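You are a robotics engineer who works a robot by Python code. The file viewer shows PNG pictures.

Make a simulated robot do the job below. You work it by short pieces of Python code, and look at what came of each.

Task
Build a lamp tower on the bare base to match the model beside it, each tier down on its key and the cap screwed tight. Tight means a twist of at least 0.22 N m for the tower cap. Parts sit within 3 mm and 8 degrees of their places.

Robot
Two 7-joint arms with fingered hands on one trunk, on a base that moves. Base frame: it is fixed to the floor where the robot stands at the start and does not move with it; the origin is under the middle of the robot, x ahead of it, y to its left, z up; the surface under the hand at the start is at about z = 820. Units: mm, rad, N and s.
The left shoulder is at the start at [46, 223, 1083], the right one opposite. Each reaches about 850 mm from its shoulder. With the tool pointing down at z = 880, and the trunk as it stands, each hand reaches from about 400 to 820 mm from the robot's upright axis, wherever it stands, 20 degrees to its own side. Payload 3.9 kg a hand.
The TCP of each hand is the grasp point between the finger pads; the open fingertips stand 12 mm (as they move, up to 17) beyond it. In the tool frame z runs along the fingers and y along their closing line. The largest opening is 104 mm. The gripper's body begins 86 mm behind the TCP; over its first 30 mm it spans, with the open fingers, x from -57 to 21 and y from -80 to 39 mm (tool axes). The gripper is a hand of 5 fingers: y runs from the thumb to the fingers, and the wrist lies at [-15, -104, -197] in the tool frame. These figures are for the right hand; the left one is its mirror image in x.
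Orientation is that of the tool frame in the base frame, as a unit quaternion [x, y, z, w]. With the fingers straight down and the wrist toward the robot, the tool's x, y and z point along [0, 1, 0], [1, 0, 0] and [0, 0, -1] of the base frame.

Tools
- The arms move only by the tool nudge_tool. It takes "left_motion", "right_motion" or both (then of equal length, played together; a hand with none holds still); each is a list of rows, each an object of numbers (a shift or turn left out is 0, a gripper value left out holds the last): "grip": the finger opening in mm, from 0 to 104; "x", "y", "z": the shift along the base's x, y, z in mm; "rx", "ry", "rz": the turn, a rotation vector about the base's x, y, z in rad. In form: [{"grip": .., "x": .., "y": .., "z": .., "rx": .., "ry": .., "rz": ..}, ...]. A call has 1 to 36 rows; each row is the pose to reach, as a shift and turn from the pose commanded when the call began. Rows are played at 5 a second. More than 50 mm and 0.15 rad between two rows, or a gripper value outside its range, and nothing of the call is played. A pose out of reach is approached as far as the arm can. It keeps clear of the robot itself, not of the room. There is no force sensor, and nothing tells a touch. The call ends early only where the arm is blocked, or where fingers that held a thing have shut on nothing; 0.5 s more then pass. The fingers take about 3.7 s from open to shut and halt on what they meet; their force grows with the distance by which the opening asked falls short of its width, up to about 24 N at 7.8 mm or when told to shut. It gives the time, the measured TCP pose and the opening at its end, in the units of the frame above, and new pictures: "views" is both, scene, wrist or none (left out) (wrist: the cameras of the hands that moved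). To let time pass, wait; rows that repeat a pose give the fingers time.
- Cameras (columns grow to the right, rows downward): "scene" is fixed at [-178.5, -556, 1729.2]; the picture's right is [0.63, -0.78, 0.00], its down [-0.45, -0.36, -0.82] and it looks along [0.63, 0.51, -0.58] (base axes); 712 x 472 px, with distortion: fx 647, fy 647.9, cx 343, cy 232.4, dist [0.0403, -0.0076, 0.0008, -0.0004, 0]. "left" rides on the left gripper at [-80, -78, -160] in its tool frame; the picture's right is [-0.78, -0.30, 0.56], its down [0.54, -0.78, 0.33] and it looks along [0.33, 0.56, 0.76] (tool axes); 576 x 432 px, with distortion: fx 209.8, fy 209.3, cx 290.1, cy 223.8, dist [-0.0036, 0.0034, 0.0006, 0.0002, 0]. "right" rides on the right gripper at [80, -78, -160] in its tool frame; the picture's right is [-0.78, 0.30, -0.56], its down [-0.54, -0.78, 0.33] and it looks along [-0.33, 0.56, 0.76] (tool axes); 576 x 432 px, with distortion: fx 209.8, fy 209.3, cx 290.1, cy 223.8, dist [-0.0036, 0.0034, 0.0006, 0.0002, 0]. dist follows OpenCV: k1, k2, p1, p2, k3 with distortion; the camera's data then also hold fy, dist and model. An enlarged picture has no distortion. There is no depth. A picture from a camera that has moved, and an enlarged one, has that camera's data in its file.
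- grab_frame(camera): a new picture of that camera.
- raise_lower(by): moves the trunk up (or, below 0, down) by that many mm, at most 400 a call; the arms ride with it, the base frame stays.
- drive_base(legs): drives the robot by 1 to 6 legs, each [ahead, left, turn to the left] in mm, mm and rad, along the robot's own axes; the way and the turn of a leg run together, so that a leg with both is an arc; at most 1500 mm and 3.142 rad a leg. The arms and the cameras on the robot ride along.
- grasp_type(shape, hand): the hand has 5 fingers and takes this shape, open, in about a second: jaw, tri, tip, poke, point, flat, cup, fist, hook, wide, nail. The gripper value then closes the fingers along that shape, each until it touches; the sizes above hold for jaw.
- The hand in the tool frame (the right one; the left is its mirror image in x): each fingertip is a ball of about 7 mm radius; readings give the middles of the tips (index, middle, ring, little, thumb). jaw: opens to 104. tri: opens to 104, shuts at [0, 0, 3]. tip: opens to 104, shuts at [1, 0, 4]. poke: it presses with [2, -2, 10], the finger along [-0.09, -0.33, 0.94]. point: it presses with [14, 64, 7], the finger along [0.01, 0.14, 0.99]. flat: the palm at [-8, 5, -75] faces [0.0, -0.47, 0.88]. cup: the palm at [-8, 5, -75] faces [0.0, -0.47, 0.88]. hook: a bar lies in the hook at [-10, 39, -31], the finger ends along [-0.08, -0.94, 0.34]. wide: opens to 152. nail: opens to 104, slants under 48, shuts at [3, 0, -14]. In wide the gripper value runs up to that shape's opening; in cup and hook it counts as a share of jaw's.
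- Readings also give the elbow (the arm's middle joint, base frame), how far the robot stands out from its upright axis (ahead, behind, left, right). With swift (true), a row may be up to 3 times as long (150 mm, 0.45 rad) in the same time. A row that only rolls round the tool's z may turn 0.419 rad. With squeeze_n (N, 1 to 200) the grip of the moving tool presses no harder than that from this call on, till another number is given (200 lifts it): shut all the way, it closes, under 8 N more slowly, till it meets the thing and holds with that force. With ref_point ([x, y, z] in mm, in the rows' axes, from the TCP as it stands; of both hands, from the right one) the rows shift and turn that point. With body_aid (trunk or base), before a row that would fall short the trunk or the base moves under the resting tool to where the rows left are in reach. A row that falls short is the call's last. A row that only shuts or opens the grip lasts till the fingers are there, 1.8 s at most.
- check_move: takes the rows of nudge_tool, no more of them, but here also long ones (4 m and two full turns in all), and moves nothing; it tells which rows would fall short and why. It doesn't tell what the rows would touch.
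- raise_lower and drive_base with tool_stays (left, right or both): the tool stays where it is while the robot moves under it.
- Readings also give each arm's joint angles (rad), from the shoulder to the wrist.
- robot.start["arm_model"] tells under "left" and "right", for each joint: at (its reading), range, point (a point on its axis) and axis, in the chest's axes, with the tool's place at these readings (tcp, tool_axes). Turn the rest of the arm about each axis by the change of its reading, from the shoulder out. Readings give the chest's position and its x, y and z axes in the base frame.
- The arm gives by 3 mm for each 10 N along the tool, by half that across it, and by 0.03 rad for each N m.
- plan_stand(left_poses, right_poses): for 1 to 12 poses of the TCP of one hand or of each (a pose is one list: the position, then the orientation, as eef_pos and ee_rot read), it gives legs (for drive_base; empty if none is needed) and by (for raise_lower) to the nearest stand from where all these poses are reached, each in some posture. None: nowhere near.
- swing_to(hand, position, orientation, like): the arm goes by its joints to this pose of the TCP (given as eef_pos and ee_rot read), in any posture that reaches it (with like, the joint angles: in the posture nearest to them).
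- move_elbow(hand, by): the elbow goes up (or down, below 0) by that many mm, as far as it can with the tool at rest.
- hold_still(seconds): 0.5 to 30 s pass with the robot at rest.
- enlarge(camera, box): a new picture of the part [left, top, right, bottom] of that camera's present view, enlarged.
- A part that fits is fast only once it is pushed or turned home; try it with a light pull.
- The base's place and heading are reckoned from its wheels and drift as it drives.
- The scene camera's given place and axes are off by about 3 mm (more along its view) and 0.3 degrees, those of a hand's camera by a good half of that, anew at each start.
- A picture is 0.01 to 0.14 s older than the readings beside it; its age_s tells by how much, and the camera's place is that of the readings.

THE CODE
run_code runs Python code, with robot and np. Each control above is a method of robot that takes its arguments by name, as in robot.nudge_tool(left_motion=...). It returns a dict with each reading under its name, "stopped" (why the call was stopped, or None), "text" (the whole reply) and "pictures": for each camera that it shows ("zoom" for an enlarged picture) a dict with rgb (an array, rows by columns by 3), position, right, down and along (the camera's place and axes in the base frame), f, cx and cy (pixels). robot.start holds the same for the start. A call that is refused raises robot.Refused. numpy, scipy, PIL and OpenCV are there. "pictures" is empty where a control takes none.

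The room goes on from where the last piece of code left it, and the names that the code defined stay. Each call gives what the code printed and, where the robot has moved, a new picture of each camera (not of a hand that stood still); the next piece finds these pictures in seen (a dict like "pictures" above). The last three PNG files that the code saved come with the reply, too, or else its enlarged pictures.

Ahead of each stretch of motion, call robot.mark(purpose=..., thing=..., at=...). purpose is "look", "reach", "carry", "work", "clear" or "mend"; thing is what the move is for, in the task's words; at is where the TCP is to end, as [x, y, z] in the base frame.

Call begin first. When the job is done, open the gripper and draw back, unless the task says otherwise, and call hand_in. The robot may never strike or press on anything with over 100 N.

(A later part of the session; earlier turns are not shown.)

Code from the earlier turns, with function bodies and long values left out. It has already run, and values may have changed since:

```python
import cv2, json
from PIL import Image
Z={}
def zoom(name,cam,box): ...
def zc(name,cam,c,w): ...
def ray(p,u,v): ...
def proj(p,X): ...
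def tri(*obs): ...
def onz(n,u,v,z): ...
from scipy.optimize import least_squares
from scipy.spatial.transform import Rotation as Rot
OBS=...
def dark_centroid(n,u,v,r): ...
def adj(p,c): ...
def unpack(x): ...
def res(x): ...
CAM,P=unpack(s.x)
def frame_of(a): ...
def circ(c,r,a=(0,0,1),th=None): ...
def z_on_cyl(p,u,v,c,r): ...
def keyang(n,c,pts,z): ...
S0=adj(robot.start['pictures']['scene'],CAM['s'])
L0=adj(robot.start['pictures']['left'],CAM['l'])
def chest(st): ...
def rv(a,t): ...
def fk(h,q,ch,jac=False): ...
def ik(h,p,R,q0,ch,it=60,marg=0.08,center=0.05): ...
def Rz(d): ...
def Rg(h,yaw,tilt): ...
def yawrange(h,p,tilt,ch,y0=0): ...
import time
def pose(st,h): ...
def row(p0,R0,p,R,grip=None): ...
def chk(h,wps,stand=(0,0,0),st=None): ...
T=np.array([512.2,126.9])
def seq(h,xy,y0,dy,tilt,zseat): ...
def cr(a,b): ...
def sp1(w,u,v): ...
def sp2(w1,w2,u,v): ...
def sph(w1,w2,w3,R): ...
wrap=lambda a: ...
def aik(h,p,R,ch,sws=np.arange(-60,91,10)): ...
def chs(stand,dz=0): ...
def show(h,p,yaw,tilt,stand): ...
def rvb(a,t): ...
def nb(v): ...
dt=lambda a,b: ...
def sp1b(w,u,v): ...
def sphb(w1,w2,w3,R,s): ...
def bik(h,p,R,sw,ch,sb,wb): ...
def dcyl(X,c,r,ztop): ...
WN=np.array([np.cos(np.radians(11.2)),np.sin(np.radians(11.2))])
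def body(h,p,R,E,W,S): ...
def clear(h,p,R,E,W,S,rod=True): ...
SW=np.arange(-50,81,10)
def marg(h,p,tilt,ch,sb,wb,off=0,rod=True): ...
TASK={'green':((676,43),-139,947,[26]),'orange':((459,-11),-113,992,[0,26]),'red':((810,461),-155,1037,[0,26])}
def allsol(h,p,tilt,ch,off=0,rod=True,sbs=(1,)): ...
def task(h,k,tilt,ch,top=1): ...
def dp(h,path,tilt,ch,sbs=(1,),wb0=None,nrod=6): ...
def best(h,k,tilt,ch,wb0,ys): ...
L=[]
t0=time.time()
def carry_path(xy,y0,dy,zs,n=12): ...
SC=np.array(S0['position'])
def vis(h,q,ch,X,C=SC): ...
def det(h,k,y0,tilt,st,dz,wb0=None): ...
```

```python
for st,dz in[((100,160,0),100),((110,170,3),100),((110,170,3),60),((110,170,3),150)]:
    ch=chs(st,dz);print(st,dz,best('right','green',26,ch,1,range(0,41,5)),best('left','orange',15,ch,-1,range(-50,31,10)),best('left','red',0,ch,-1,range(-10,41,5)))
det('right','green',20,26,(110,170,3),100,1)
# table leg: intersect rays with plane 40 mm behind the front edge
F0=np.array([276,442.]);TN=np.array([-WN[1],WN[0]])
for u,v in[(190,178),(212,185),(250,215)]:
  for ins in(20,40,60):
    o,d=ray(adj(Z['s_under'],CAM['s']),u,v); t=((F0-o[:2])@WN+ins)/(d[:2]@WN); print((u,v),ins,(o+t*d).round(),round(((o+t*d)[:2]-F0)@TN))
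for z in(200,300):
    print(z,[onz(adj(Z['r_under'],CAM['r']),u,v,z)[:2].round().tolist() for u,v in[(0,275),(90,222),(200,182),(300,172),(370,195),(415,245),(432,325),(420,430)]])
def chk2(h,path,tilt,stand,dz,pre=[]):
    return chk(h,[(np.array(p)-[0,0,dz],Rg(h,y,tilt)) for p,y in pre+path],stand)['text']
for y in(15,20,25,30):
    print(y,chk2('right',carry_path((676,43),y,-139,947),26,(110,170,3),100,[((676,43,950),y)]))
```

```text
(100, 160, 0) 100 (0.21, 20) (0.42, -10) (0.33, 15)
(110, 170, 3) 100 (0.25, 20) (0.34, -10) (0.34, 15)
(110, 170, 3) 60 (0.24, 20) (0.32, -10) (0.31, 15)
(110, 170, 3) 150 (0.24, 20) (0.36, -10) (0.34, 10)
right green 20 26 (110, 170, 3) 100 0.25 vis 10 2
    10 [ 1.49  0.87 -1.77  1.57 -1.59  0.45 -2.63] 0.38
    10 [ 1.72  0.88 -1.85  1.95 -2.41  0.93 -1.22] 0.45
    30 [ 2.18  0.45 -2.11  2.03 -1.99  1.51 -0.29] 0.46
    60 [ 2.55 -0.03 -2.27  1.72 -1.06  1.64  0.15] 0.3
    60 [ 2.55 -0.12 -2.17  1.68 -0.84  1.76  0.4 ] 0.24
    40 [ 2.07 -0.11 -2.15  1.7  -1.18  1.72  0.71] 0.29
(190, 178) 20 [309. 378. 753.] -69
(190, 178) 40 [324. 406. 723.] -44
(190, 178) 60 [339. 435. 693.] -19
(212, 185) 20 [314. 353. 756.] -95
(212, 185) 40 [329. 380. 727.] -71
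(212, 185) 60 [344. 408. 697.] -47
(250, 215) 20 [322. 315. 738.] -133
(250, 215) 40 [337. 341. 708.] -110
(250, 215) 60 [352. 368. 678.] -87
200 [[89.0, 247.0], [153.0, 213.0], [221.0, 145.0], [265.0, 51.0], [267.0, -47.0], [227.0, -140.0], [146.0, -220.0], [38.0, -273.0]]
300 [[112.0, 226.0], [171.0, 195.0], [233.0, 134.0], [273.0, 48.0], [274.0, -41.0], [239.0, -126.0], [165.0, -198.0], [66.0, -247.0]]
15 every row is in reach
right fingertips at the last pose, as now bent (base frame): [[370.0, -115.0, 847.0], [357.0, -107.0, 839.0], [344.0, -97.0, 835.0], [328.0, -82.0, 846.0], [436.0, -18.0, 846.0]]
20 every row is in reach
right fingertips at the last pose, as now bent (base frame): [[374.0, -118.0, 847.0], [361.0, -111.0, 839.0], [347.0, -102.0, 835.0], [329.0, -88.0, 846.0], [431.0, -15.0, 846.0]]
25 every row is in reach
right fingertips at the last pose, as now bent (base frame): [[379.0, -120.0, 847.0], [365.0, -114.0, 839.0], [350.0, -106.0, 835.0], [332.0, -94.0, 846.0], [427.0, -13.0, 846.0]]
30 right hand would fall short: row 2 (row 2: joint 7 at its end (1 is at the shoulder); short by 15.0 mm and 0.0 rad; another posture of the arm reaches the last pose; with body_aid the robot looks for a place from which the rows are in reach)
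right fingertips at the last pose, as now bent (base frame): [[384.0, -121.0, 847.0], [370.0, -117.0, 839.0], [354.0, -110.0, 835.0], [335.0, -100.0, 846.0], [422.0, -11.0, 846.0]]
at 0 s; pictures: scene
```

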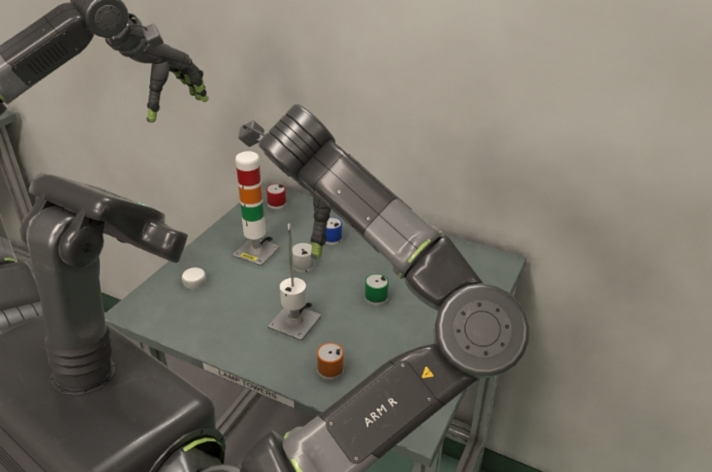

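```python
print('frame at left',tri((S0,18,118),(L0,255,350)))
for sx,sy in[(50,180),(75,160),(100,135),(125,110),(150,85)]:
  for sh in(-5,3,10):
    st=(sx,sy,sh);ch=chs(st,90)
    g=best('right','green',26,ch,1,range(0,41,5)); q=dp('right',carry_path((676,43),g[1],-139,947),26,ch,wb0=1)[1][-3][1]
    print(st,g,'vis',vis('right',q,ch,np.r_[T,1065]),best('left','orange',15,ch,-1,range(-50,31,10)),[best('left','red',t,ch,-1,range(-10,56,5)) for t in(0,15,26)])
```

```text
frame at left (array([ 380.3,  561.5, 1173.3]), [95.8, 95.8])
(50, 180, -5) (0.13, 15) vis 15 (0.41, 0) [(0.21, 20), (0.14, 45), (0.09, 55)]
(50, 180, 3) (0.17, 15) vis 15 (0.28, -10) [(-0.21, 25), (-0.02, 50), (-0.25, 55)]
(50, 180, 10) (0.18, 15) vis 16 (0.15, 0) [(-0.66, 25), (-0.45, 50), (-0.7, 55)]
(75, 160, -5) (0.12, 20) vis 10 (0.44, 0) [(0.32, 15), (0.31, 35), (0.19, 50)]
(75, 160, 3) (0.19, 20) vis 8 (0.34, -10) [(0.08, 25), (0.12, 45), (0.09, 55)]
(75, 160, 10) (0.22, 20) vis 10 (0.22, 0) [(-0.27, 25), (-0.09, 50), (-0.33, 55)]
(100, 135, -5) (0.09, 25) vis 8 (0.43, -10) [(0.34, 15), (0.33, 35), (0.27, 45)]
(100, 135, 3) (0.21, 25) vis -1 (0.39, 0) [(0.24, 15), (0.23, 40), (0.19, 50)]
(100, 135, 10) (0.23, 25) vis -1 (0.34, -10) [(0.02, 25), (0.06, 45), (-0.01, 55)]
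(125, 110, -5) (0.07, 30) vis -14 (0.31, -10) [(0.34, 15), (0.34, 35), (0.31, 45)]
(125, 110, 3) (0.15, 30) vis -29 (0.41, -10) [(0.31, 15), (0.33, 35), (0.27, 45)]
(125, 110, 10) (0.23, 30) vis -42 (0.35, 0) [(0.17, 20), (0.17, 40), (0.09, 55)]
(150, 85, -5) (-0.0, 35) vis -33 (0.21, -20) [(0.34, 15), (0.35, 35), (0.31, 45)]
(150, 85, 3) (0.12, 35) vis -54 (0.28, -10) [(0.34, 10), (0.32, 35), (0.27, 45)]
(150, 85, 10) (0.18, 35) vis -57 (0.36, -10) [(0.27, 15), (0.25, 35), (0.19, 50)]
at 0 s; pictures: none, as the robot has not moved
```

```python
robot.mark(purpose='reach',thing='green tier',at=[676,43,851])
r=robot.raise_lower(by=90,tool_stays='both'); print(r['text']); ST=r
```

```text
t: 2.0
left_eef_pos: [497.1, 381.8, 1219.9]
left_ee_rot: [0.706, 0.708, -0.003, -0.001]
left_grip_width: 103.6
left_shape: jaw
left_fingertips: [[-6.4, 58.4, 3.3], [10.4, 59.3, 3.7], [28.1, 60.3, 0.6], [42.8, 56.9, -18.6], [0.8, -58.8, 2.0]]
left_joint angles: [-0.393, 2.155, 0.738, 1.562, 1.864, -1.182, 0.405]
left_elbow: [114.4, 489.3, 1347.1]
right_eef_pos: [431.0, -61.8, 1166.3]
right_ee_rot: [0.707, 0.707, -0.002, -0.001]
right_grip_width: 103.6
right_shape: jaw
right_fingertips: [[5.4, 58.3, 2.8], [-10.8, 59.5, 3.7], [-28.0, 58.6, -0.3], [-43.2, 57.2, -19.6], [0.9, -59.4, 2.1]]
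right_joint angles: [1.955, 0.517, -1.333, 1.95, -1.78, 1.744, -1.758]
right_elbow: [294.6, -365.2, 1280.2]
trunk travel left (down, up): [-294.0, 98.0]
robot x, y, heading: [1.5, 0.2, 0.002]
stands out: [574.0, 372.0, 566.0, 434.0]
chest position: [-18.1, 0.6, 1177.6]
chest axes: [[0.9993, 0.0, -0.0377], [0.0, 1.0, -0.0012], [0.0377, 0.0012, 0.9993]]
at 2 s; pictures: scene
```

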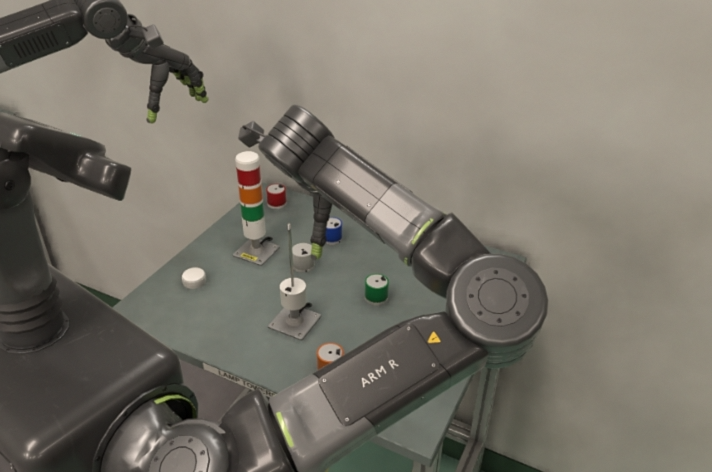

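```python
CH=chest(ST)
for st in[(118,128,2),(118,128,4),(105,145,0),(105,145,2),(115,138,3),(130,120,5)]:
    ch=chs(st,0)
    g=best('right','green',26,ch,1,range(0,41,5)); q=dp('right',carry_path((676,43),g[1],-139,947),26,ch,wb0=1)[1][-3][1]
    print(st,g,'vis',vis('right',q,ch,np.r_[T,1065]),best('left','orange',15,ch,-1,range(-50,31,10)),[best('left','red',t,ch,-1,range(-10,56,5)) for t in(0,15,26)])
    print([ (y,chk2('right',carry_path((676,43),y,-139,947),26,st,0,[((676,43,950),y)]).split('\n')[0][:110]) for y in(15,22,28)])
```

```text
(118, 128, 2) (0.17, 25) vis 3 (0.42, 0) [(0.18, 20), (0.22, 40), (0.12, 50)]
[(15, 'every row is in reach'), (22, 'every row is in reach'), (28, 'every row is in reach')]
(118, 128, 4) (0.2, 25) vis -2 (0.41, 0) [(0.16, 20), (0.11, 45), (0.09, 55)]
[(15, 'every row is in reach'), (22, 'every row is in reach'), (28, 'every row is in reach')]
(105, 145, 0) (0.17, 20) vis 11 (0.42, 0) [(0.19, 20), (0.21, 40), (0.11, 50)]
[(15, 'every row is in reach'), (22, 'every row is in reach'), (28, 'right hand would fall short: row 2 (row 2: joint 7 at its end (1 is at the shoulder); short by 9.0 mm and 0.0 ')]
(105, 145, 2) (0.18, 20) vis 11 (0.39, 0) [(0.15, 20), (0.12, 45), (0.09, 55)]
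[(15, 'every row is in reach'), (22, 'every row is in reach'), (28, 'every row is in reach')]
(115, 138, 3) (0.19, 25) vis 6 (0.39, 0) [(0.18, 20), (0.15, 40), (0.09, 55)]
[(15, 'every row is in reach'), (22, 'every row is in reach'), (28, 'every row is in reach')]
(130, 120, 5) (0.2, 25) vis -17 (0.41, 0) [(0.17, 20), (0.19, 40), (0.09, 55)]
[(15, 'every row is in reach'), (22, 'every row is in reach'), (28, 'every row is in reach')]
at 2 s; pictures: scene
```

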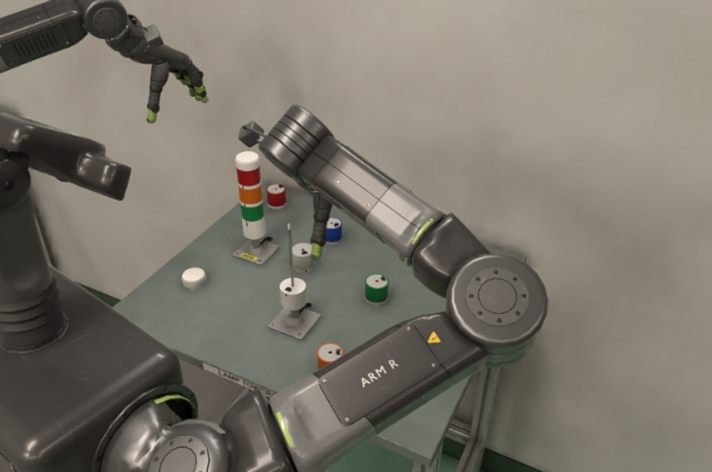

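```python
r=robot.drive_base(legs=[[119,132,0.015]]); print(r['text']); ST=r
r=robot.grasp_type(shape='tri',hand='right'); print(r['text']); ST=r
```

```text
t: 4.0
left_eef_pos: [611.6, 521.9, 1218.4]
left_ee_rot: [0.702, 0.712, -0.003, 0.0]
left_grip_width: 103.6
left_shape: jaw
left_fingertips: [[-6.4, 58.4, 3.3], [10.4, 59.3, 3.7], [28.1, 60.3, 0.6], [42.8, 56.9, -18.6], [0.8, -58.8, 2.0]]
left_joint angles: [-0.393, 2.155, 0.74, 1.559, 1.866, -1.182, 0.403]
left_elbow: [223.3, 621.4, 1345.5]
right_eef_pos: [550.2, 76.6, 1166.0]
right_ee_rot: [0.702, 0.712, -0.003, 0.0]
right_grip_width: 103.6
right_shape: jaw
right_fingertips: [[5.4, 58.3, 2.8], [-10.8, 59.5, 3.7], [-28.0, 58.6, -0.3], [-43.2, 57.2, -19.6], [0.9, -59.4, 2.1]]
right_joint angles: [1.957, 0.513, -1.333, 1.948, -1.778, 1.745, -1.759]
right_elbow: [418.6, -232.2, 1281.3]
trunk travel left (down, up): [-293.0, 99.0]
robot x, y, heading: [115.9, 131.2, 0.01]
stands out: [576.0, 371.0, 567.0, 431.0]
chest position: [98.5, 132.6, 1177.4]
chest axes: [[0.9992, 0.0132, -0.0388], [-0.0133, 0.9999, -0.0023], [0.0388, 0.0028, 0.9992]]
t: 4.9
left_eef_pos: [609.1, 519.5, 1219.5]
left_ee_rot: [0.702, 0.712, -0.002, 0.0]
left_grip_width: 103.6
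left_shape: jaw
left_fingertips: [[-6.4, 58.4, 3.3], [10.4, 59.3, 3.7], [28.1, 60.3, 0.6], [42.8, 56.9, -18.6], [0.8, -58.8, 2.0]]
left_joint angles: [-0.393, 2.155, 0.74, 1.559, 1.864, -1.182, 0.403]
left_elbow: [223.3, 621.4, 1345.5]
right_eef_pos: [548.3, 75.0, 1165.8]
right_ee_rot: [0.702, 0.712, -0.002, 0.0]
right_grip_width: 102.3
right_shape: tri
right_fingertips: [[7.8, 58.0, 2.7], [-9.0, 59.7, 4.1], [-24.4, -6.5, -49.2], [-36.2, -10.3, -55.3], [0.9, -59.4, 2.1]]
right_joint angles: [1.957, 0.515, -1.333, 1.948, -1.78, 1.745, -1.759]
right_elbow: [420.5, -232.5, 1282.3]
trunk travel left (down, up): [-293.0, 99.0]
robot x, y, heading: [115.9, 131.2, 0.01]
stands out: [575.0, 372.0, 566.0, 433.0]
chest position: [97.9, 132.3, 1177.9]
chest axes: [[0.9992, 0.0132, -0.0376], [-0.0132, 0.9999, -0.0011], [0.0376, 0.0016, 0.9993]]
at 5 s; pictures: scene, right, left
```

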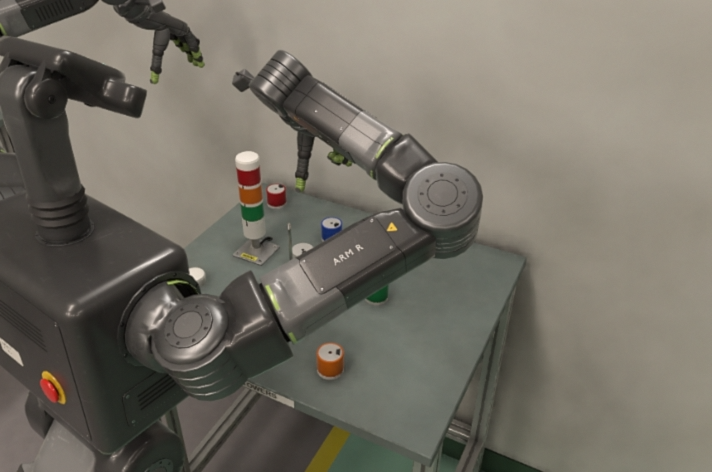

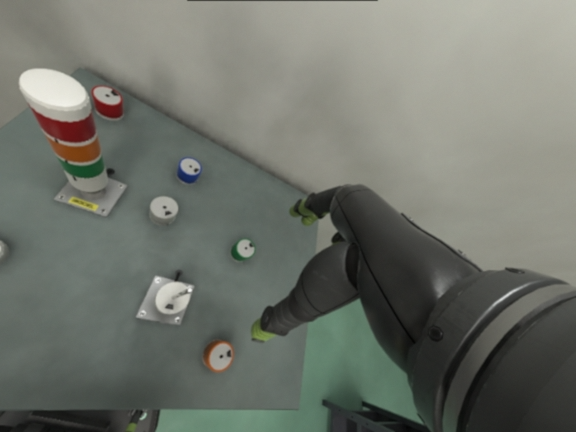

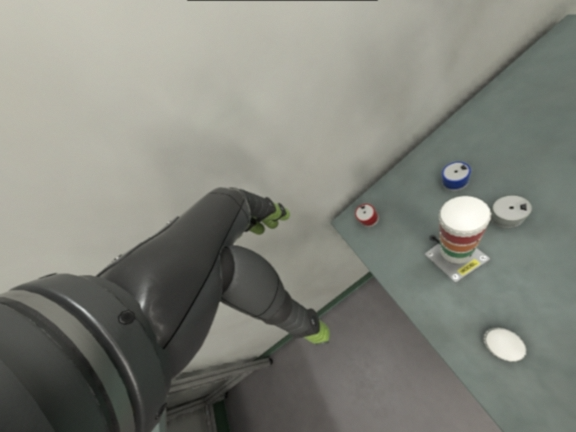

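```python
def cpose(p):
    M=np.stack([p['right'],p['down'],p['along']],1); U,_,Vt=np.linalg.svd(M); return np.array(p['position'],float),U@Vt
def nrm(p,u,v): return np.array([(u-p['cx'])/p['f'],(v-p['cy'])/p.get('fy',p['f'])])
SHOTS=[]
for c,cam in[('s','scene'),('l','left'),('r','right')]:
    sh=dict(cam=cam,pose=cpose(robot.start['pictures'][cam]),odo=0,obs=[])
    for k,v in OBS.items():
        for n,u,w in v:
            if n[0]==c: sh['obs'].append((k,nrm(Z[n],u-0.3,w),(2.0 if k=='cap' else 0.7)/Z[n]['f']))
    SHOTS.append(sh)
HE={'left':np.zeros(6),'right':np.zeros(6)}; ODO={0:np.zeros(3),1:np.zeros(3)}; SCE=CAM['s'].copy(); NOWODO=1
PIV=np.array([500.,130,0])
def o2w(o,t,R):
    B=rv([0,0,1],o[2]); return B@(t-PIV)+PIV+[o[0],o[1],0],B@R
def w2o(o,t,R):
    B=rv([0,0,1],-o[2]); return B@(np.array(t,float)-PIV-[o[0],o[1],0])+PIV,B@R
def camw(cam,ps,odo=None,n=np.zeros(6),he=None,od=None,sce=None):
    t,R=ps
    if cam=='scene':
        c=SCE if sce is None else sce; return t+c[:3],Rot.from_rotvec(c[3:]).as_matrix()@R
    e=(he or HE)[cam]; t,R=t+R@e[:3]+n[:3],Rot.from_rotvec(n[3:]).as_matrix()@R@Rot.from_rotvec(e[3:]).as_matrix()
    return o2w((od or ODO)[NOWODO if odo is None else odo],t,R)
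def withpose(p,tr):
    q=dict(p); q['position']=tr[0]; q['right'],q['down'],q['along']=tr[1].T; return q
def pn(tr,X):
    d=(np.array(X)-tr[0])@tr[1]; return d[...,:2]/d[...,2:]
def full_px(cam,tr,X):
    p=robot.start['pictures'][cam]; x=pn(tr,X); r2=x@x; k=p['dist']; x=x*(1+k[0]*r2+k[1]*r2*r2)
    return np.array([p['cx']+p['f']*x[0],p['cy']+p['fy']*x[1]])
def zat(cam,tr,X,w,name=None):
    W,H=(712,472) if cam=='scene' else (576,432); h=w*H/W
    if ((np.array(X)-tr[0])@tr[1])[2]<20: return None
    c=full_px(cam,tr,X)
    if not(2<c[0]<W-2 and 2<c[1]<H-2): return None
    c=np.clip(c,[w/2,h/2],[W-w/2,H-h/2])
    p=robot.enlarge(camera=cam,box=[float(x) for x in(c[0]-w/2,c[1]-h/2,c[0]+w/2,c[1]+h/2)])['pictures']['zoom']
    if name: Z[name]=p; Image.fromarray(np.asarray(p['rgb']).astype('uint8')).save(name+'.png')
    return p
SCREWS=['A','B','C','D','MA','MB','MC']
def blob(p,tr,k,search):
    q=withpose(p,tr); r=1.9 if k in SCREWS else 3.6; X=P[k]
    im=np.asarray(p['rgb']).astype(np.float32); g=im.min(2) if k not in SCREWS else im.mean(2)
    # rectify the horizontal plane
    s=0.1; n=int((search+2.2*r)/s); a=np.arange(-n,n+1)*s; G=np.stack([X[0]+a[None,:]+0*a[:,None],X[1]+a[:,None]+0*a[None,:],np.full((2*n+1,)*2,X[2])],-1)
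    uv=proj(q,G.reshape(-1,3)).reshape(2*n+1,2*n+1,2).astype(np.float32); I=cv2.remap(g,uv[...,0],uv[...,1],cv2.INTER_CUBIC,borderMode=cv2.BORDER_REPLICATE)
    m=int(1.5*r/s)+1; b=np.arange(-m,m+1)*s; rr=np.hypot(b[None],b[:,None]); tp=np.tanh((rr-r)/0.3).astype(np.float32); mask=(rr<1.5*r).astype(np.float32)
    tp=(tp-(tp*mask).sum()/mask.sum())*mask; N=mask.sum()
    c=cv2.matchTemplate(I,tp,cv2.TM_CCORR); s1=cv2.matchTemplate(I,mask,cv2.TM_CCORR); s2=cv2.matchTemplate(I*I,mask,cv2.TM_CCORR)
    c=c/np.sqrt((np.maximum(s2-s1*s1/N,0)+N*25)*(tp*tp).sum()); iy,ix=np.unravel_index(c.argmax(),c.shape)
    return uv[iy+m,ix+m].astype(float),float(c.max()),(a[ix+m],a[iy+m])
def shoot(cam,keys,search=8,verbose=True,minsc=0.85):
    ps=cpose(robot.grab_frame(camera=cam)['pictures'][cam]); tr=camw(cam,ps); sh=dict(cam=cam,pose=ps,odo=NOWODO,obs=[]); msg=[]
    for k in keys:
        p=zat(cam,tr,P[k],90 if cam!='scene' else 110)
        if p is None: continue
        uv,sc,off=blob(p,tr,k,search); msg.append(f'{k}:{sc:.2f}({off[0]:.1f},{off[1]:.1f})')
        if sc>minsc: sh['obs'].append((k,nrm(p,*uv),0.4/p['f']))
    if verbose: print(cam,' '.join(msg))
    return sh
LM=SCREWS+['blue','grey','green','red','orange']
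a=shoot('right',LM,12);b=shoot('left',LM,12);c=shoot('scene',['MA','MB','MC','blue','red','orange'],4)
```

```text
right A:0.76(0.2,-3.4) B:0.67(0.3,-3.7) C:0.62(-9.3,-3.1) D:0.82(0.5,-3.8) MA:0.89(1.4,-3.0) MB:0.81(1.8,-2.8) MC:0.95(1.9,-3.1) blue:0.96(2.2,-3.5) grey:0.98(1.3,-3.4) green:0.97(1.0,-4.0) red:0.95(2.6,-2.7) orange:0.98(-0.1,-3.3)
left MA:0.68(-5.3,-2.4) MB:0.71(-5.0,-2.2) MC:0.44(-3.5,-0.3) blue:0.96(-5.6,-2.5) grey:0.98(-5.6,-2.2) red:0.95(-5.2,-2.8)
scene MA:0.97(0.0,0.3) MB:0.90(0.1,0.4) MC:0.96(0.2,0.2) blue:0.95(0.5,0.1) red:0.94(0.1,0.1) orange:0.95(0.0,0.1)
at 5 s; pictures: 091_zoom.png, 092_zoom.png, 093_zoom.png
```

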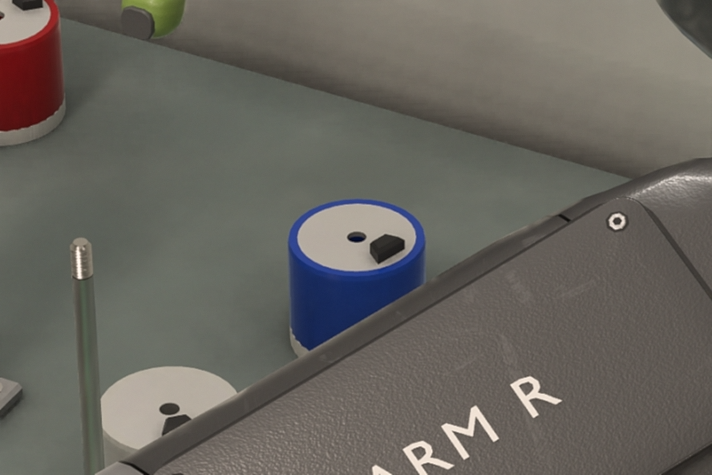

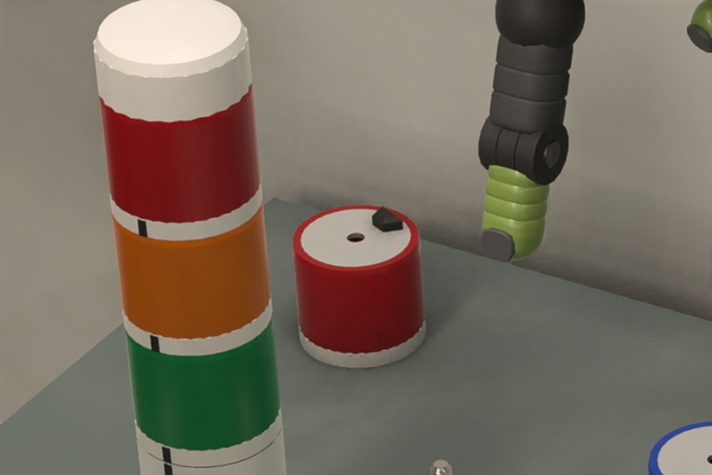

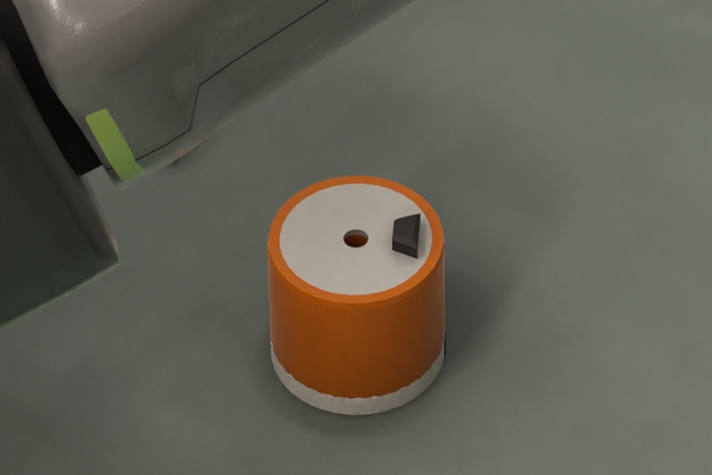

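```python
tr=camw('right',a['pose']); p=zat('right',tr,np.r_[T,900],80,'r_b2')
print(proj(withpose(p,tr),P['tip']))
```

```text
[[412.101 154.514]]
at 5 s; pictures: r_b2.png
```

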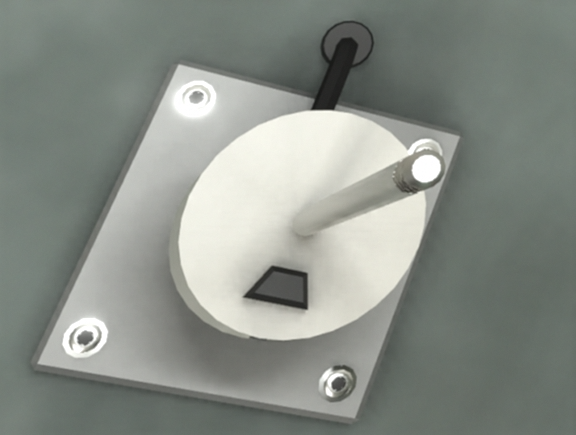

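```python
def addobs(sh,n,lst,sd=0.7):
    for k,u,v in lst:
        sh['obs']=[o for o in sh['obs'] if o[0]!=k]+[(k,nrm(Z[n],u-0.3,v),sd/Z[n]['f'])]
a=shoot('right',[k for k in LM if k!='C'],6,minsc=0.65);b=shoot('left',[k for k in LM if k!='MC'],8,minsc=0.65)
print([(k,(x*Z['r_b2']['f']+[Z['r_b2']['cx'],Z['r_b2']['cy']]).round(1)) for k,x,s in a['obs'][:3]])
addobs(a,'r_b2',[('tip',426.5,167)])
SHOTS+=[a,b]
NS=np.r_[[0.4]*3,[0.002]*3]
def BA(verbose=True):
    global SCE
    names=[k for k in P]; hs=[i for i,s in enumerate(SHOTS) if s['cam']!='scene']; ods=[k for k in ODO if k]
    def un(x):
        od={0:np.zeros(3)}; i=18
        for k in ods: od[k]=x[i:i+3]; i+=3
        Q={k:x[i+3*j:i+3*j+3] for j,k in enumerate(names)}; i+=3*len(names)
        return x[:6],{'left':x[6:12],'right':x[12:18]},od,Q,{s:x[i+6*j:i+6*j+6] for j,s in enumerate(hs)}
    def f(x):
        sce,he,od,Q,N=un(x); r=[]
        for i,s in enumerate(SHOTS):
            tr=camw(s['cam'],s['pose'],s['odo'],N.get(i),he,od,sce)
            if s['obs']: r.append(((pn(tr,np.array([Q[o[0]] for o in s['obs']]))-np.array([o[1] for o in s['obs']]))/np.array([o[2] for o in s['obs']])[:,None]).ravel())
        r+=[sce[:3]/3,sce[3:]/0.004]
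        for h in he: r+=[he[h][:3]/1.5,he[h][3:]/0.0025]
        for k in ods: r.append(od[k]/[8,8,0.02])
        for n in N.values(): r.append(n/NS)
        for g in (SCREWS,['blue','grey','green','red','orange']):
            zz=np.array([Q[k][2] for k in g]); r.append((zz-zz.mean())/0.1)
        r+=[((Q['A']+Q['C'])/2-Q['tip'])[:2]/0.1,((Q['B']+Q['D'])/2-Q['tip'])[:2]/0.1]
        return np.concatenate(r)
    x0=np.concatenate([SCE,HE['left'],HE['right']]+[ODO[k] for k in ods]+[P[k] for k in names]+[SHOTS[i].get('n',np.zeros(6)) for i in hs])
    s=least_squares(f,x0,x_scale='jac',loss='soft_l1',f_scale=2); sce,he,od,Q,N=un(s.x); SD=un(np.sqrt(np.diag(np.linalg.inv(s.jac.T@s.jac))))
    SCE=sce; HE.update(he); ODO.update(od); P.update(Q)
    for i in N: SHOTS[i]['n']=N[i]
    print('cost',round(s.cost,1),len(s.fun)-len(s.x),'max',np.abs(s.fun).max().round(1),'odo',[od[k]*[1,1,1000] for k in ods],'tip',Q['tip'],SD[3]['tip'])
    if verbose:
        for h in he: print(h,he[h][:3],he[h][3:]*1000)
        for i in N: print(i,SHOTS[i]['cam'],N[i][:3],N[i][3:]*1000)
        print({k:Q[k].round(1).tolist() for k in Q})
BA()
def blank(): Image.new('L',(8,8)).save('blank.png')
blank()
```

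```text
right A:0.76(0.2,-3.4) B:0.67(0.3,-3.7) D:0.82(0.5,-3.8) MA:0.88(1.4,-3.0) MB:0.81(1.8,-2.8) MC:0.95(1.9,-3.1) blue:0.96(2.2,-3.5) grey:0.98(1.3,-3.4) green:0.97(1.0,-4.0) red:0.95(2.6,-2.7) orange:0.98(-0.1,-3.3)
left MA:0.68(-5.3,-2.4) MB:0.71(-5.0,-2.2) blue:0.96(-5.6,-2.5) grey:0.98(-5.6,-2.2) red:0.95(-5.2,-2.8)
[('A', array([ 84.5, 337.5])), ('B', array([338.9, 383.7])), ('D', array([196. ,  97.3]))]
cost 25.6 84 max 3.2 odo [array([3.36 , 2.054, 0.819])] tip [ 512.281  127.075 1057.948] [1.262 1.176 1.465]
left [-0.955 -1.127 -0.349] [ 0.151 -0.633 -0.92 ]
right [-0.603  0.798 -0.11 ] [-1.386 -4.283 -0.842]
1 left [-0.111 -0.071  0.22 ] [-1.068  0.542 -0.085]
2 right [0.106 0.074 0.107] [0.399 0.533 0.102]
3 right [-0.167 -0.07  -0.144] [0.663 1.539 0.516]
4 left [ 0.176  0.075 -0.135] [ 1.041 -1.041  0.614]
{'A': [475.7, 151.6, 823.5], 'B': [487.8, 90.3, 823.5], 'C': [548.9, 102.6, 823.5], 'D': [536.8, 163.7, 823.5], 'MA': [594.1, 379.9, 823.5], 'MB': [606.4, 319.1, 823.5], 'MC': [667.4, 331.0, 823.5], 'blue': [781.0, 252.5, 860.7], 'grey': [660.8, 236.3, 860.7], 'green': [676.4, 43.0, 860.7], 'red': [810.3, 461.3, 860.7], 'orange': [459.5, -11.0, 860.7], 'tip': [512.3, 127.1, 1057.9], 'cap': [469.8, 385.1, 836.1]}
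at 5 s; pictures: blank.png
```

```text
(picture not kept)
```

```python
T=P['tip'][:2].copy(); ZT=P['green'][2]-45
def wpose(st,h): return o2w(ODO[NOWODO],*pose(st,h))
def rows_from(h,fn,grip=None,step=40,astep=0.125,nmin=2,ease=True,start=None):
    """fn(s)->(p,R) in the room frame, with fn(0) the present pose"""
    ss=np.linspace(0,1,241); PR=[w2o(ODO[NOWODO],*fn(s)) for s in ss]; p0,R0=PR[0]
    d=np.array([max(np.linalg.norm(b[0]-a[0])/step,Rot.from_matrix(b[1]@a[1].T).magnitude()/astep,1e-9) for a,b in zip(PR,PR[1:])]); c=np.r_[0,np.cumsum(d)]
    n=max(nmin,int(np.ceil(c[-1]+(1.7 if ease and c[-1]>1 else 0)))); w=np.ones(n)
    if ease and n>=4: w[[0,1,-2,-1]]=[0.45,0.85,0.7,0.3]
    u=np.interp(np.cumsum(w)/w.sum()*c[-1],c,ss)
    return [row(p0,R0,*w2o(ODO[NOWODO],*fn(s)),grip) for s in u]
def line(p0,R0,p1,R1):
    w=Rot.from_matrix(R1@R0.T).as_rotvec(); p1=np.array(p1,float)
    return lambda s:(p0+(p1-p0)*s,Rot.from_rotvec(w*s).as_matrix()@R0)
def rep(h):
    p,R=wpose(ST,h); s=1 if h=='right' else -1; up=R.T@[0,0,1]
    print(h,'t',ST['t'],'stop',ST['stopped'],'p',p.round(1),'yaw %.1f tilt %.1f roll %.1f'%(np.degrees(np.arctan2(R[1,1],R[0,1])),np.degrees(np.arctan2(s*up[0],-up[2])),np.degrees(np.arcsin(up[1]))),'grip',ST[h+'_grip_width'],'q',ST[h+'_joint angles'],'elbow',ST[h+'_elbow'],'chest',ST['chest position'])
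def play(h,rows,**kw):
    global ST
    ST=robot.nudge_tool(**{h+'_motion':rows},**kw); rep(h)
    ex=[l for l in ST['text'].split('\n') if not l.startswith(('t:','left_','right_','trunk','robot x','stands','chest'))]
    if ex: print(ex)
    return ST['stopped'] is None
def test(h,rows): 
    t=robot.check_move(**{h+'_motion':rows})['text'].split('\n')[0]; print(len(rows),'rows:',t); return t.startswith('every')
def bdir(h,tilt):
    s=1 if h=='right' else -1; t=np.radians(tilt); return np.array([s*np.cos(t),0,np.sin(t)])
Rgr=Rg('right',22,26); pg=np.r_[P['green'][:2],ZT+36]-Rgr@bdir('right',26)*3.4
p0,R0_=wpose(ST,'right')
rows=rows_from('right',line(p0,R0_,pg+[0,0,45],Rgr),grip=74)
robot.mark(purpose='reach',thing='green tier',at=pg.tolist())
if test('right',rows): play('right',rows); print(ST['right_fingertips'])
```

```text
10 rows: every row is in reach
right t 8.1 stop None p [677.   39.1 900.5] yaw 22.2 tilt 26.2 roll -0.1 grip 75.4 q [1.257, 0.733, -1.37, 1.513, -1.686, 0.754, -2.66] elbow [386.1, -292.8, 1095.5] chest [98.3, 131.8, 1177.9]
["right joints allow a turn about the tool's z of: [2.443, -0.175]"]
[[9.5, 44.6, 3.2], [-9.1, 43.6, 4.0], [-25.8, -6.7, -54.7], [-36.7, -8.3, -62.0], [-0.2, -45.1, 3.8]]
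at 8 s; pictures: scene, right
```

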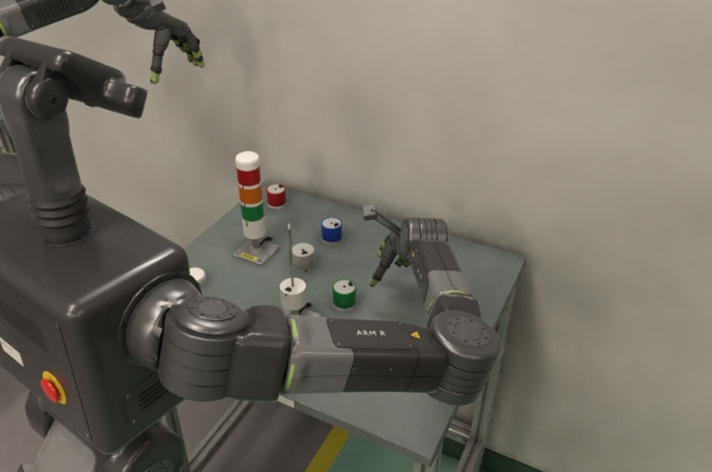

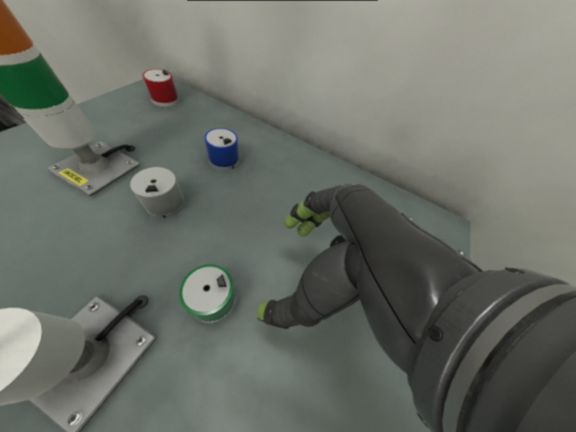

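```python
LM=[k for k in LM if k!='green']
a=shoot('right',LM,5,minsc=0.7);c=shoot('scene',['MA','MB','MC','blue','red','grey'],4)
trR=camw('right',a['pose']);trS=camw('scene',c['pose'])
g=onz(withpose(seen['right'],trR),206.5,288,860.7);print(g)
zat('scene',trS,g-[0,0,15],90,'s_g2');zat('right',trR,g-[0,0,10],100,'r_g2');zat('scene',trS,wpose(ST,'right')[0]+[0,0,40],150,'s_hand');
```

```text
right A:0.35(-3.5,1.3) B:0.72(-3.2,1.9) C:0.77(-2.5,1.8) D:0.83(-2.7,2.7) MA:0.50(-1.6,6.2) MB:0.87(-1.7,5.3) MC:0.96(-0.8,5.4) blue:0.96(0.5,3.2) grey:0.99(-0.8,3.6) red:0.81(2.1,7.4)
scene MA:0.97(0.1,0.3) MB:0.90(-0.2,0.2) MC:0.97(0.3,0.3) blue:0.95(0.5,0.2) red:0.94(0.2,0.2) grey:0.92(0.4,0.4)
[618.094  85.877 860.7  ]
at 8 s; pictures: s_g2.png, r_g2.png, s_hand.png
```

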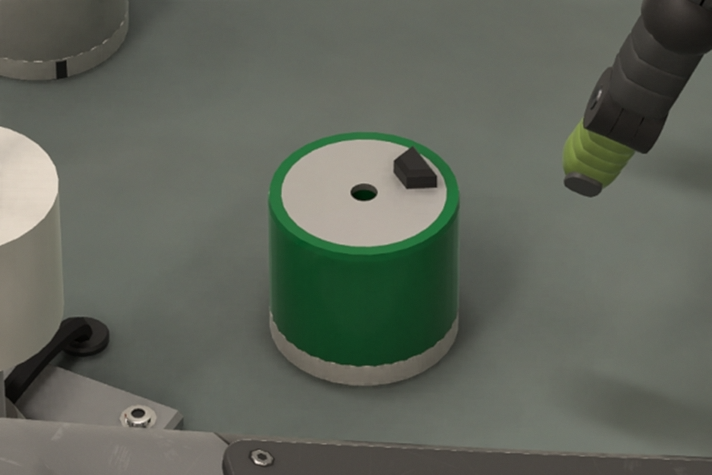

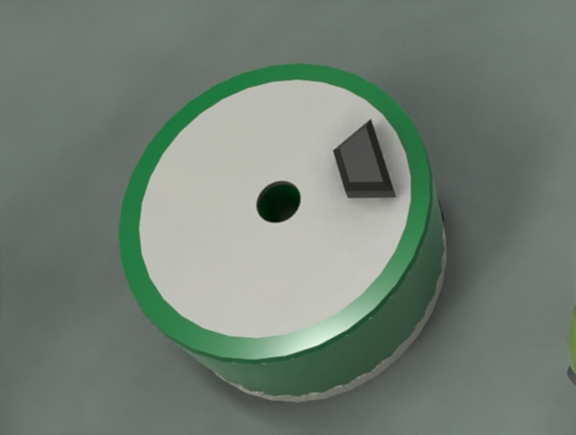

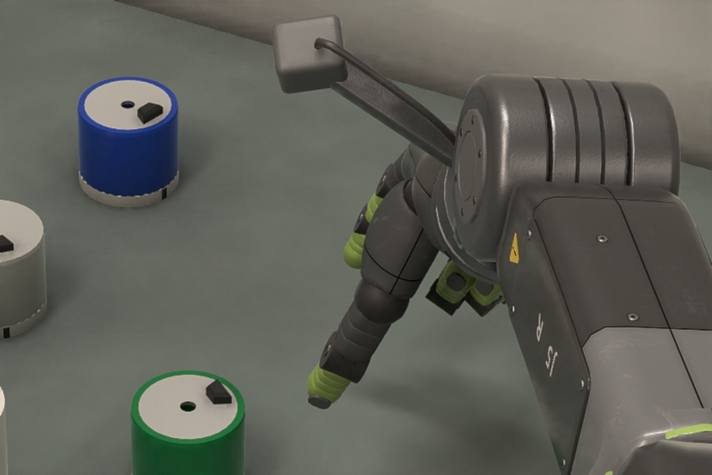

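```python
NS=np.r_[[1.2]*3,[0.004]*3]
SHOTS.append(a);BA()
def locate(sh,verbose=True):
    def f(n):
        tr=camw(sh['cam'],sh['pose'],sh['odo'],n)
        return np.r_[np.concatenate([(pn(tr,P[k])-x)/(s*1.5) for k,x,s in sh['obs']]+[[]]),n/NS]
    s=least_squares(f,np.zeros(6),x_scale=NS,loss='soft_l1',f_scale=2); sh['n']=s.x; sh['J']=s.jac
    if verbose: print('locate',sh['cam'],len(sh['obs']),'pts; n',s.x[:3].round(1),(s.x[3:]*1000).round(1),'maxres',np.abs(s.fun[:-6]).max().round(1) if sh['obs'] else None)
    return camw(sh['cam'],sh['pose'],sh['odo'],s.x)
def true_tool(sh,st):
    h=sh['cam'];p,R=pose(st,h);t=sh['pose'][0];n=sh['n'];N=Rot.from_rotvec(n[3:]).as_matrix()
    return o2w(ODO[sh['odo']],t+n[:3]+N@(p-t),N@R)
HUE={'green':(125,165),'orange':(12,40),'red':(345,372)}
def cmask(p,col):
    hsv=cv2.cvtColor(np.asarray(p['rgb']).astype(np.float32)/255,cv2.COLOR_RGB2HSV); lo,hi=HUE[col]
    return (((hsv[...,0]-lo)%360<hi-lo)&(hsv[...,1]>0.5)&(hsv[...,2]>0.06)).astype(np.float32)
def samp(im,uv): return cv2.remap(im,uv[...,0].astype(np.float32),uv[...,1].astype(np.float32),cv2.INTER_LINEAR,borderValue=0)
def axis(x): return nb(np.array([x[3],x[4],1.]))
RDISC=21.55;RT=25.0
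def tier_pts(x,cpos):
    c=x[:3];a=axis(x); A=circ(c,RDISC,a); Ai=circ(c,RDISC+0.5,a)
    v=cpos-c; v=v-a*(a@v); d=np.linalg.norm(v); v/=d; w=cr(a,v); L=[A];Li=[Ai];Tn=[np.roll(A,-1,0)-np.roll(A,1,0)]
    for s in(1,-1):
        e=v*RT/d+s*w*np.sqrt(max(0,1-(RT/d)**2)); Q=c+RT*e-np.outer(np.linspace(3,36,14),a); L.append(Q);Li.append(Q-0.5*e);Tn.append(np.tile(a,(14,1)))
    return np.vstack(L),np.vstack(Li),np.vstack(Tn)
def edges(q,M,x,rng):
    X,Xi,Tn=tier_pts(x,q['position']); u=proj(q,X); t=nb(proj(q,X+0.1*Tn)-u); n=np.c_[-t[:,1],t[:,0]]; n*=np.sign(dt(n,proj(q,Xi)-u))[:,None]
    im=np.asarray(q['rgb']).astype(np.float32); ss=np.arange(-rng,rng+.1,0.5); m=samp(M,u[:,None]+ss[None,:,None]*n[:,None])>0.5; out=[]
    for i in range(len(u)):
        j=np.where(~m[i,:-1]&m[i,1:])[0]
        if not len(j): continue
        s0=ss[j[np.abs(ss[j]).argmin()]]+.25; s2=s0+np.arange(-3,3.01,0.25); uv=u[i]+s2[:,None]*n[i]
        if uv.min()<1 or uv[:,0].max()>im.shape[1]-2 or uv[:,1].max()>im.shape[0]-2: continue
        pr=samp(im,uv[None])[0]; c0=pr[:3].mean(0);c1=pr[-3:].mean(0)
        if i<72 and (c0.min()<55 or c0.min()/c0.max()<0.7): continue
        if np.linalg.norm(c1-c0)<25: continue
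        tt=np.clip((pr-c0)@(c1-c0)/((c1-c0)@(c1-c0)),0,1); out.append((i,u[i]+n[i]*(s2[-1]+.125-tt.sum()*.25),n[i]))
    return out
def fit_tier(col,views,x0,upright=False,draw=True,zfix=None,rngs=(30,10,4,3)):
    x=np.array(x0,float); qs=[withpose(Z[n],tr) for n,tr in views]; Ms=[cmask(q,col) for q in qs]
    for rng in rngs:
        E=[edges(q,M,x,rng) for q,M in zip(qs,Ms)]
        def f(x):
            r=[x[3:5]/(1e-4 if upright else 0.1)]
            if zfix is not None: r.append([(x[2]-zfix)/0.05])
            for q,e in zip(qs,E):
                if e: r.append(dt(proj(q,tier_pts(x,q['position'])[0][[k[0] for k in e]])-np.array([k[1] for k in e]),np.array([k[2] for k in e]))/0.5)
            return np.concatenate(r)
        s=least_squares(f,x,loss='cauchy',f_scale=max(1.2,rng/2.5),x_scale=[1,1,1,.02,.02]); x=s.x
    sd=np.sqrt(np.diag(np.linalg.pinv(s.jac.T@s.jac)))
    print(col,[n for n,_ in views],'n',[len(e) for e in E],'medres %.2fpx'%(np.median(np.abs(s.fun))*.5),'top',x[:3].round(2),'lean deg',np.degrees(x[3:5]).round(2),'bottom',(x[:3]-45*axis(x)).round(2),'sd',sd[:3].round(2),np.degrees(sd[3:]).round(2))
    if draw:
        for (n,_),q,e in zip(views,qs,E):
            im=np.asarray(q['rgb']).astype('uint8').copy()
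            for u in np.vstack([proj(q,tier_pts(x,q['position'])[0]),proj(q,circ(x[:3],3.6,axis(x))[::6]),proj(q,circ(x[:3]-45*axis(x),25,axis(x))[::2])]): cv2.circle(im,tuple(int(round(v)) for v in u),1,(0,255,255),-1)
            Image.fromarray(im).save(n+'.png')
    return x
KEY=np.array([(x,s*y,z) for s in(1,-1) for x,y,z in[(10.65,3.8,0),(18.2,6.7,0),(10.65,3.8,3),(18.2,6.7,3),(11.6,3.2,4.3),(17.3,5.4,4.3)]])
def key_yaw(n,tr,x,guess):
    q=withpose(Z[n],tr); im=np.asarray(q['rgb']).astype(np.float32); g=im.max(2); F=np.array(frame_of(axis(x))); H,W=g.shape
    def poly(X,sh=4):
        m=np.zeros((H,W),'uint8'); cv2.fillConvexPoly(m,cv2.convexHull((proj(q,X)*16).round().astype('int32')),255,cv2.LINE_AA,sh); return m/255.
    disc=poly(circ(x[:3],20.5,axis(x)))>0.5; wh=np.percentile(g[disc],75); dark=((g<0.6*wh)&(im.min(2)>0.55*g-4)).astype(float)*2-1
    ys=guess+np.arange(-30,30.1,0.5); sc=np.array([(poly(x[:3]+KEY@Rz(y).T@F)*dark).sum() for y in ys]); w=np.maximum(sc-0.85*sc.max(),0); y=(ys*w).sum()/w.sum()
    return round(float(y),1),round(float(sc.max()/poly(x[:3]+KEY@Rz(y).T@F).sum()),2)
trR=locate(a);trS=camw('scene',c['pose']);T=P['tip'][:2].copy(); ZT=P['blue'][2]-45
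g=onz(withpose(Z['s_g2'],trS),364,192,ZT+45)
fit_tier('green',[('s_g2',trS)],np.r_[g,0,0],zfix=ZT+45);fit_tier('green',[('r_g2',trR)],np.r_[g,0,0])
xg=fit_tier('green',[('s_g2',trS),('r_g2',trR)],np.r_[g,0,0])
print('key',key_yaw('s_g2',trS,xg,-25),key_yaw('r_g2',trR,xg,-25))
xb=np.r_[T,P['tip'][2]-146.5,0,0]
print('basekey',key_yaw('s_b',trS,xb,-168),key_yaw('r_b2',locate(SHOTS[3],False),xb,-168),key_yaw('l_b',locate(SHOTS[1],False),xb,-168))
print('true tool - read',true_tool(a,ST)[0]-wpose(ST,'right')[0])
```

```text
cost 28.2 100 max 3.1 odo [array([3.235, 2.178, 2.119])] tip [ 511.88   126.748 1058.745] [1.401 1.329 1.347]
left [-0.399 -1.256 -0.645] [ 0.032 -0.287 -0.388]
right [-0.307  0.857  0.196] [-0.995 -1.749 -1.147]
1 left [-0.13  -0.297  0.581] [-0.685  0.32   0.841]
2 right [-0.049  0.27   0.585] [2.416 2.561 0.739]
3 right [-0.525 -0.31   0.121] [ 3.006  3.225 -0.012]
4 left [ 0.574 -0.032  0.129] [ 0.694 -1.107  0.116]
5 right [ 0.026  0.393 -1.125] [-4.016 -2.476  1.204]
{'A': [475.4, 151.2, 824.5], 'B': [487.5, 90.1, 824.5], 'C': [548.4, 102.3, 824.5], 'D': [536.3, 163.3, 824.5], 'MA': [593.5, 379.3, 824.5], 'MB': [605.7, 318.6, 824.5], 'MC': [666.7, 330.5, 824.6], 'blue': [780.2, 252.1, 861.5], 'grey': [660.2, 235.9, 861.5], 'green': [675.8, 42.9, 861.5], 'red': [809.5, 460.7, 861.4], 'orange': [459.2, -11.1, 861.5], 'tip': [511.9, 126.7, 1058.7], 'cap': [469.3, 384.5, 837.1]}
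locate right 8 pts; n [ 0.   0.4 -1.1] [-4.  -2.4  1.2] maxres 0.7
green ['s_g2'] n [74] medres 0.10px top [619.47  84.62 861.49] lean deg [-0.08 -0.04] bottom [619.54  84.65 816.49] sd [0.06 0.05 0.05] [0.11 0.12]
green ['r_g2'] n [59] medres 0.17px top [619.28  84.53 861.15] lean deg [ 0.04 -0.13] bottom [619.24  84.62 816.15] sd [0.03 0.07 0.2 ] [0.36 0.4 ]
green ['s_g2', 'r_g2'] n [74, 62] medres 0.25px top [619.24  84.34 861.75] lean deg [-0.11  0.16] bottom [619.32  84.22 816.75] sd [0.02 0.03 0.05] [0.11 0.11]
key (-23.9, 0.95) (-24.5, 0.9)
basekey (-168.8, 0.94) (-168.6, 0.89) (-168.3, 0.82)
true tool - read [ 0.443 -0.24  -1.072]
at 8 s; pictures: s_g2.png, r_g2.png
```

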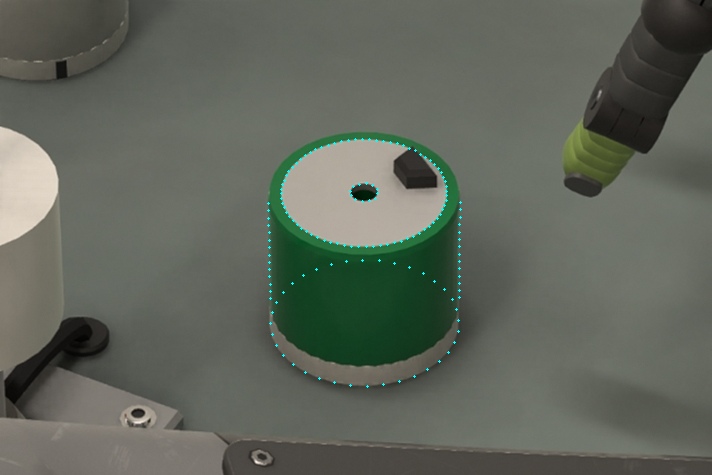

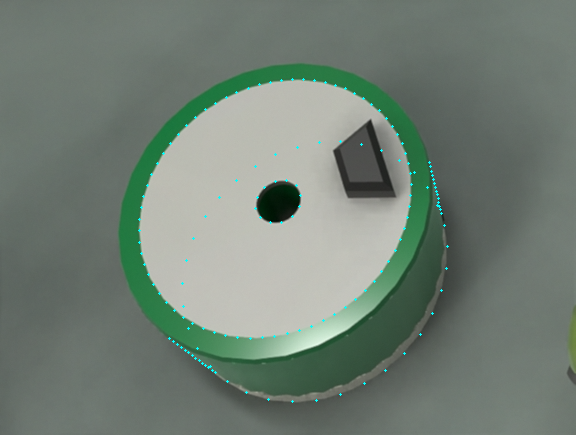

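```python
CH=chest(ST); MC=(P['MA']+P['MC'])/2; KB=-168.6; ZB=P['tip'][2]-146.5; ZTIP=P['tip'][2]
for y in range(15,51,5):
    path=carry_path(xg[:2],y,-144.4,ZB+36); m,pth=dp('right',path,26,CH,wb0=1)
    cl=[]
    for (p,yy),(sw,q,_) in list(zip(path,pth))[:-2]:
        pp,R,pts=fk('right',q,CH); cl.append(clear('right',pp[None],R[None],pts[3][None],pts[5][None],pts[1][None])[0])
    p0,R0_=pose(ST,'right'); rows=[row(p0,R0_,*w2o(ODO[1],p,Rg('right',yy,26))) for p,yy in path]
    print(y,m,round(min(cl)),pth[0][1],pth[-3][1],end=' ');test('right',rows)
blank()
```

```text
15 0.09 -4 [ 1.28  0.72 -1.63  1.74 -2.21  0.63 -1.97] [ 2.36 -0.28 -2.18  1.33 -0.76  1.91  0.42] 14 rows: every row is in reach
20 0.12 3 [ 1.28  0.72 -1.62  1.7  -2.05  0.6  -2.18] [ 2.38 -0.27 -2.17  1.38 -0.8   1.88  0.37] 14 rows: every row is in reach
25 0.15 0 [ 1.45  0.69 -1.84  1.65 -1.83  0.45 -2.33] [ 2.4  -0.25 -2.15  1.43 -0.85  1.85  0.33] 14 rows: every row is in reach
30 0.16 -4 [ 1.44  0.68 -1.83  1.6  -1.61  0.45 -2.61] [ 2.42 -0.24 -2.13  1.49 -0.89  1.81  0.28] 14 rows: every row is in reach
35 0.16 -4 [ 1.29  0.68 -1.6   1.55 -1.54  0.61 -2.85] [ 2.44 -0.22 -2.12  1.54 -0.93  1.78  0.24] 14 rows: every row is in reach
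40 -0.02 -4 [ 1.16  0.65 -1.38  1.49 -1.54  0.77 -3.03] [ 2.35 -0.15 -2.    1.6  -1.08  1.85  0.27] 14 rows: every row is in reach
45 -0.92 -1 [ 1.68  0.52 -2.21  1.43 -0.52  0.41  2.64] [ 1.3  -0.23 -0.97  1.65  0.42 -2.92  2.83] 14 rows: right hand would fall short: row 1 (row 1: joint 7 at its end (1 is at the shoulder); short by 27.0 mm and 0.122 rad; another posture of the arm reaches the last pose; with body_aid the robot looks for a place from which the rows are in reach)
50 -0.82 -1 [ 1.66  0.5  -2.2   1.37 -0.45  0.51  2.51] [ 1.4  -0.16 -1.07  1.71  0.85 -2.83  3.11] 14 rows: right hand would fall short: row 1, 2 (row 1: joint 7 at its end (1 is at the shoulder); short by 43.0 mm and 0.244 rad; another posture of the arm reaches the last pose; with body_aid the robot looks for a place from which the rows are in reach)
at 8 s; pictures: scene, blank.png
```

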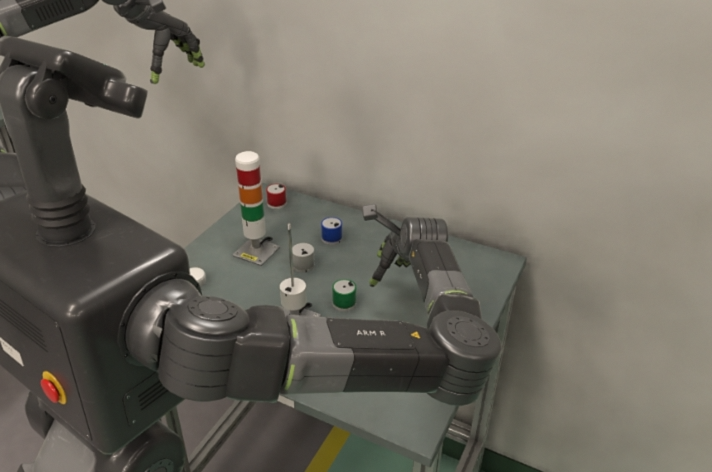

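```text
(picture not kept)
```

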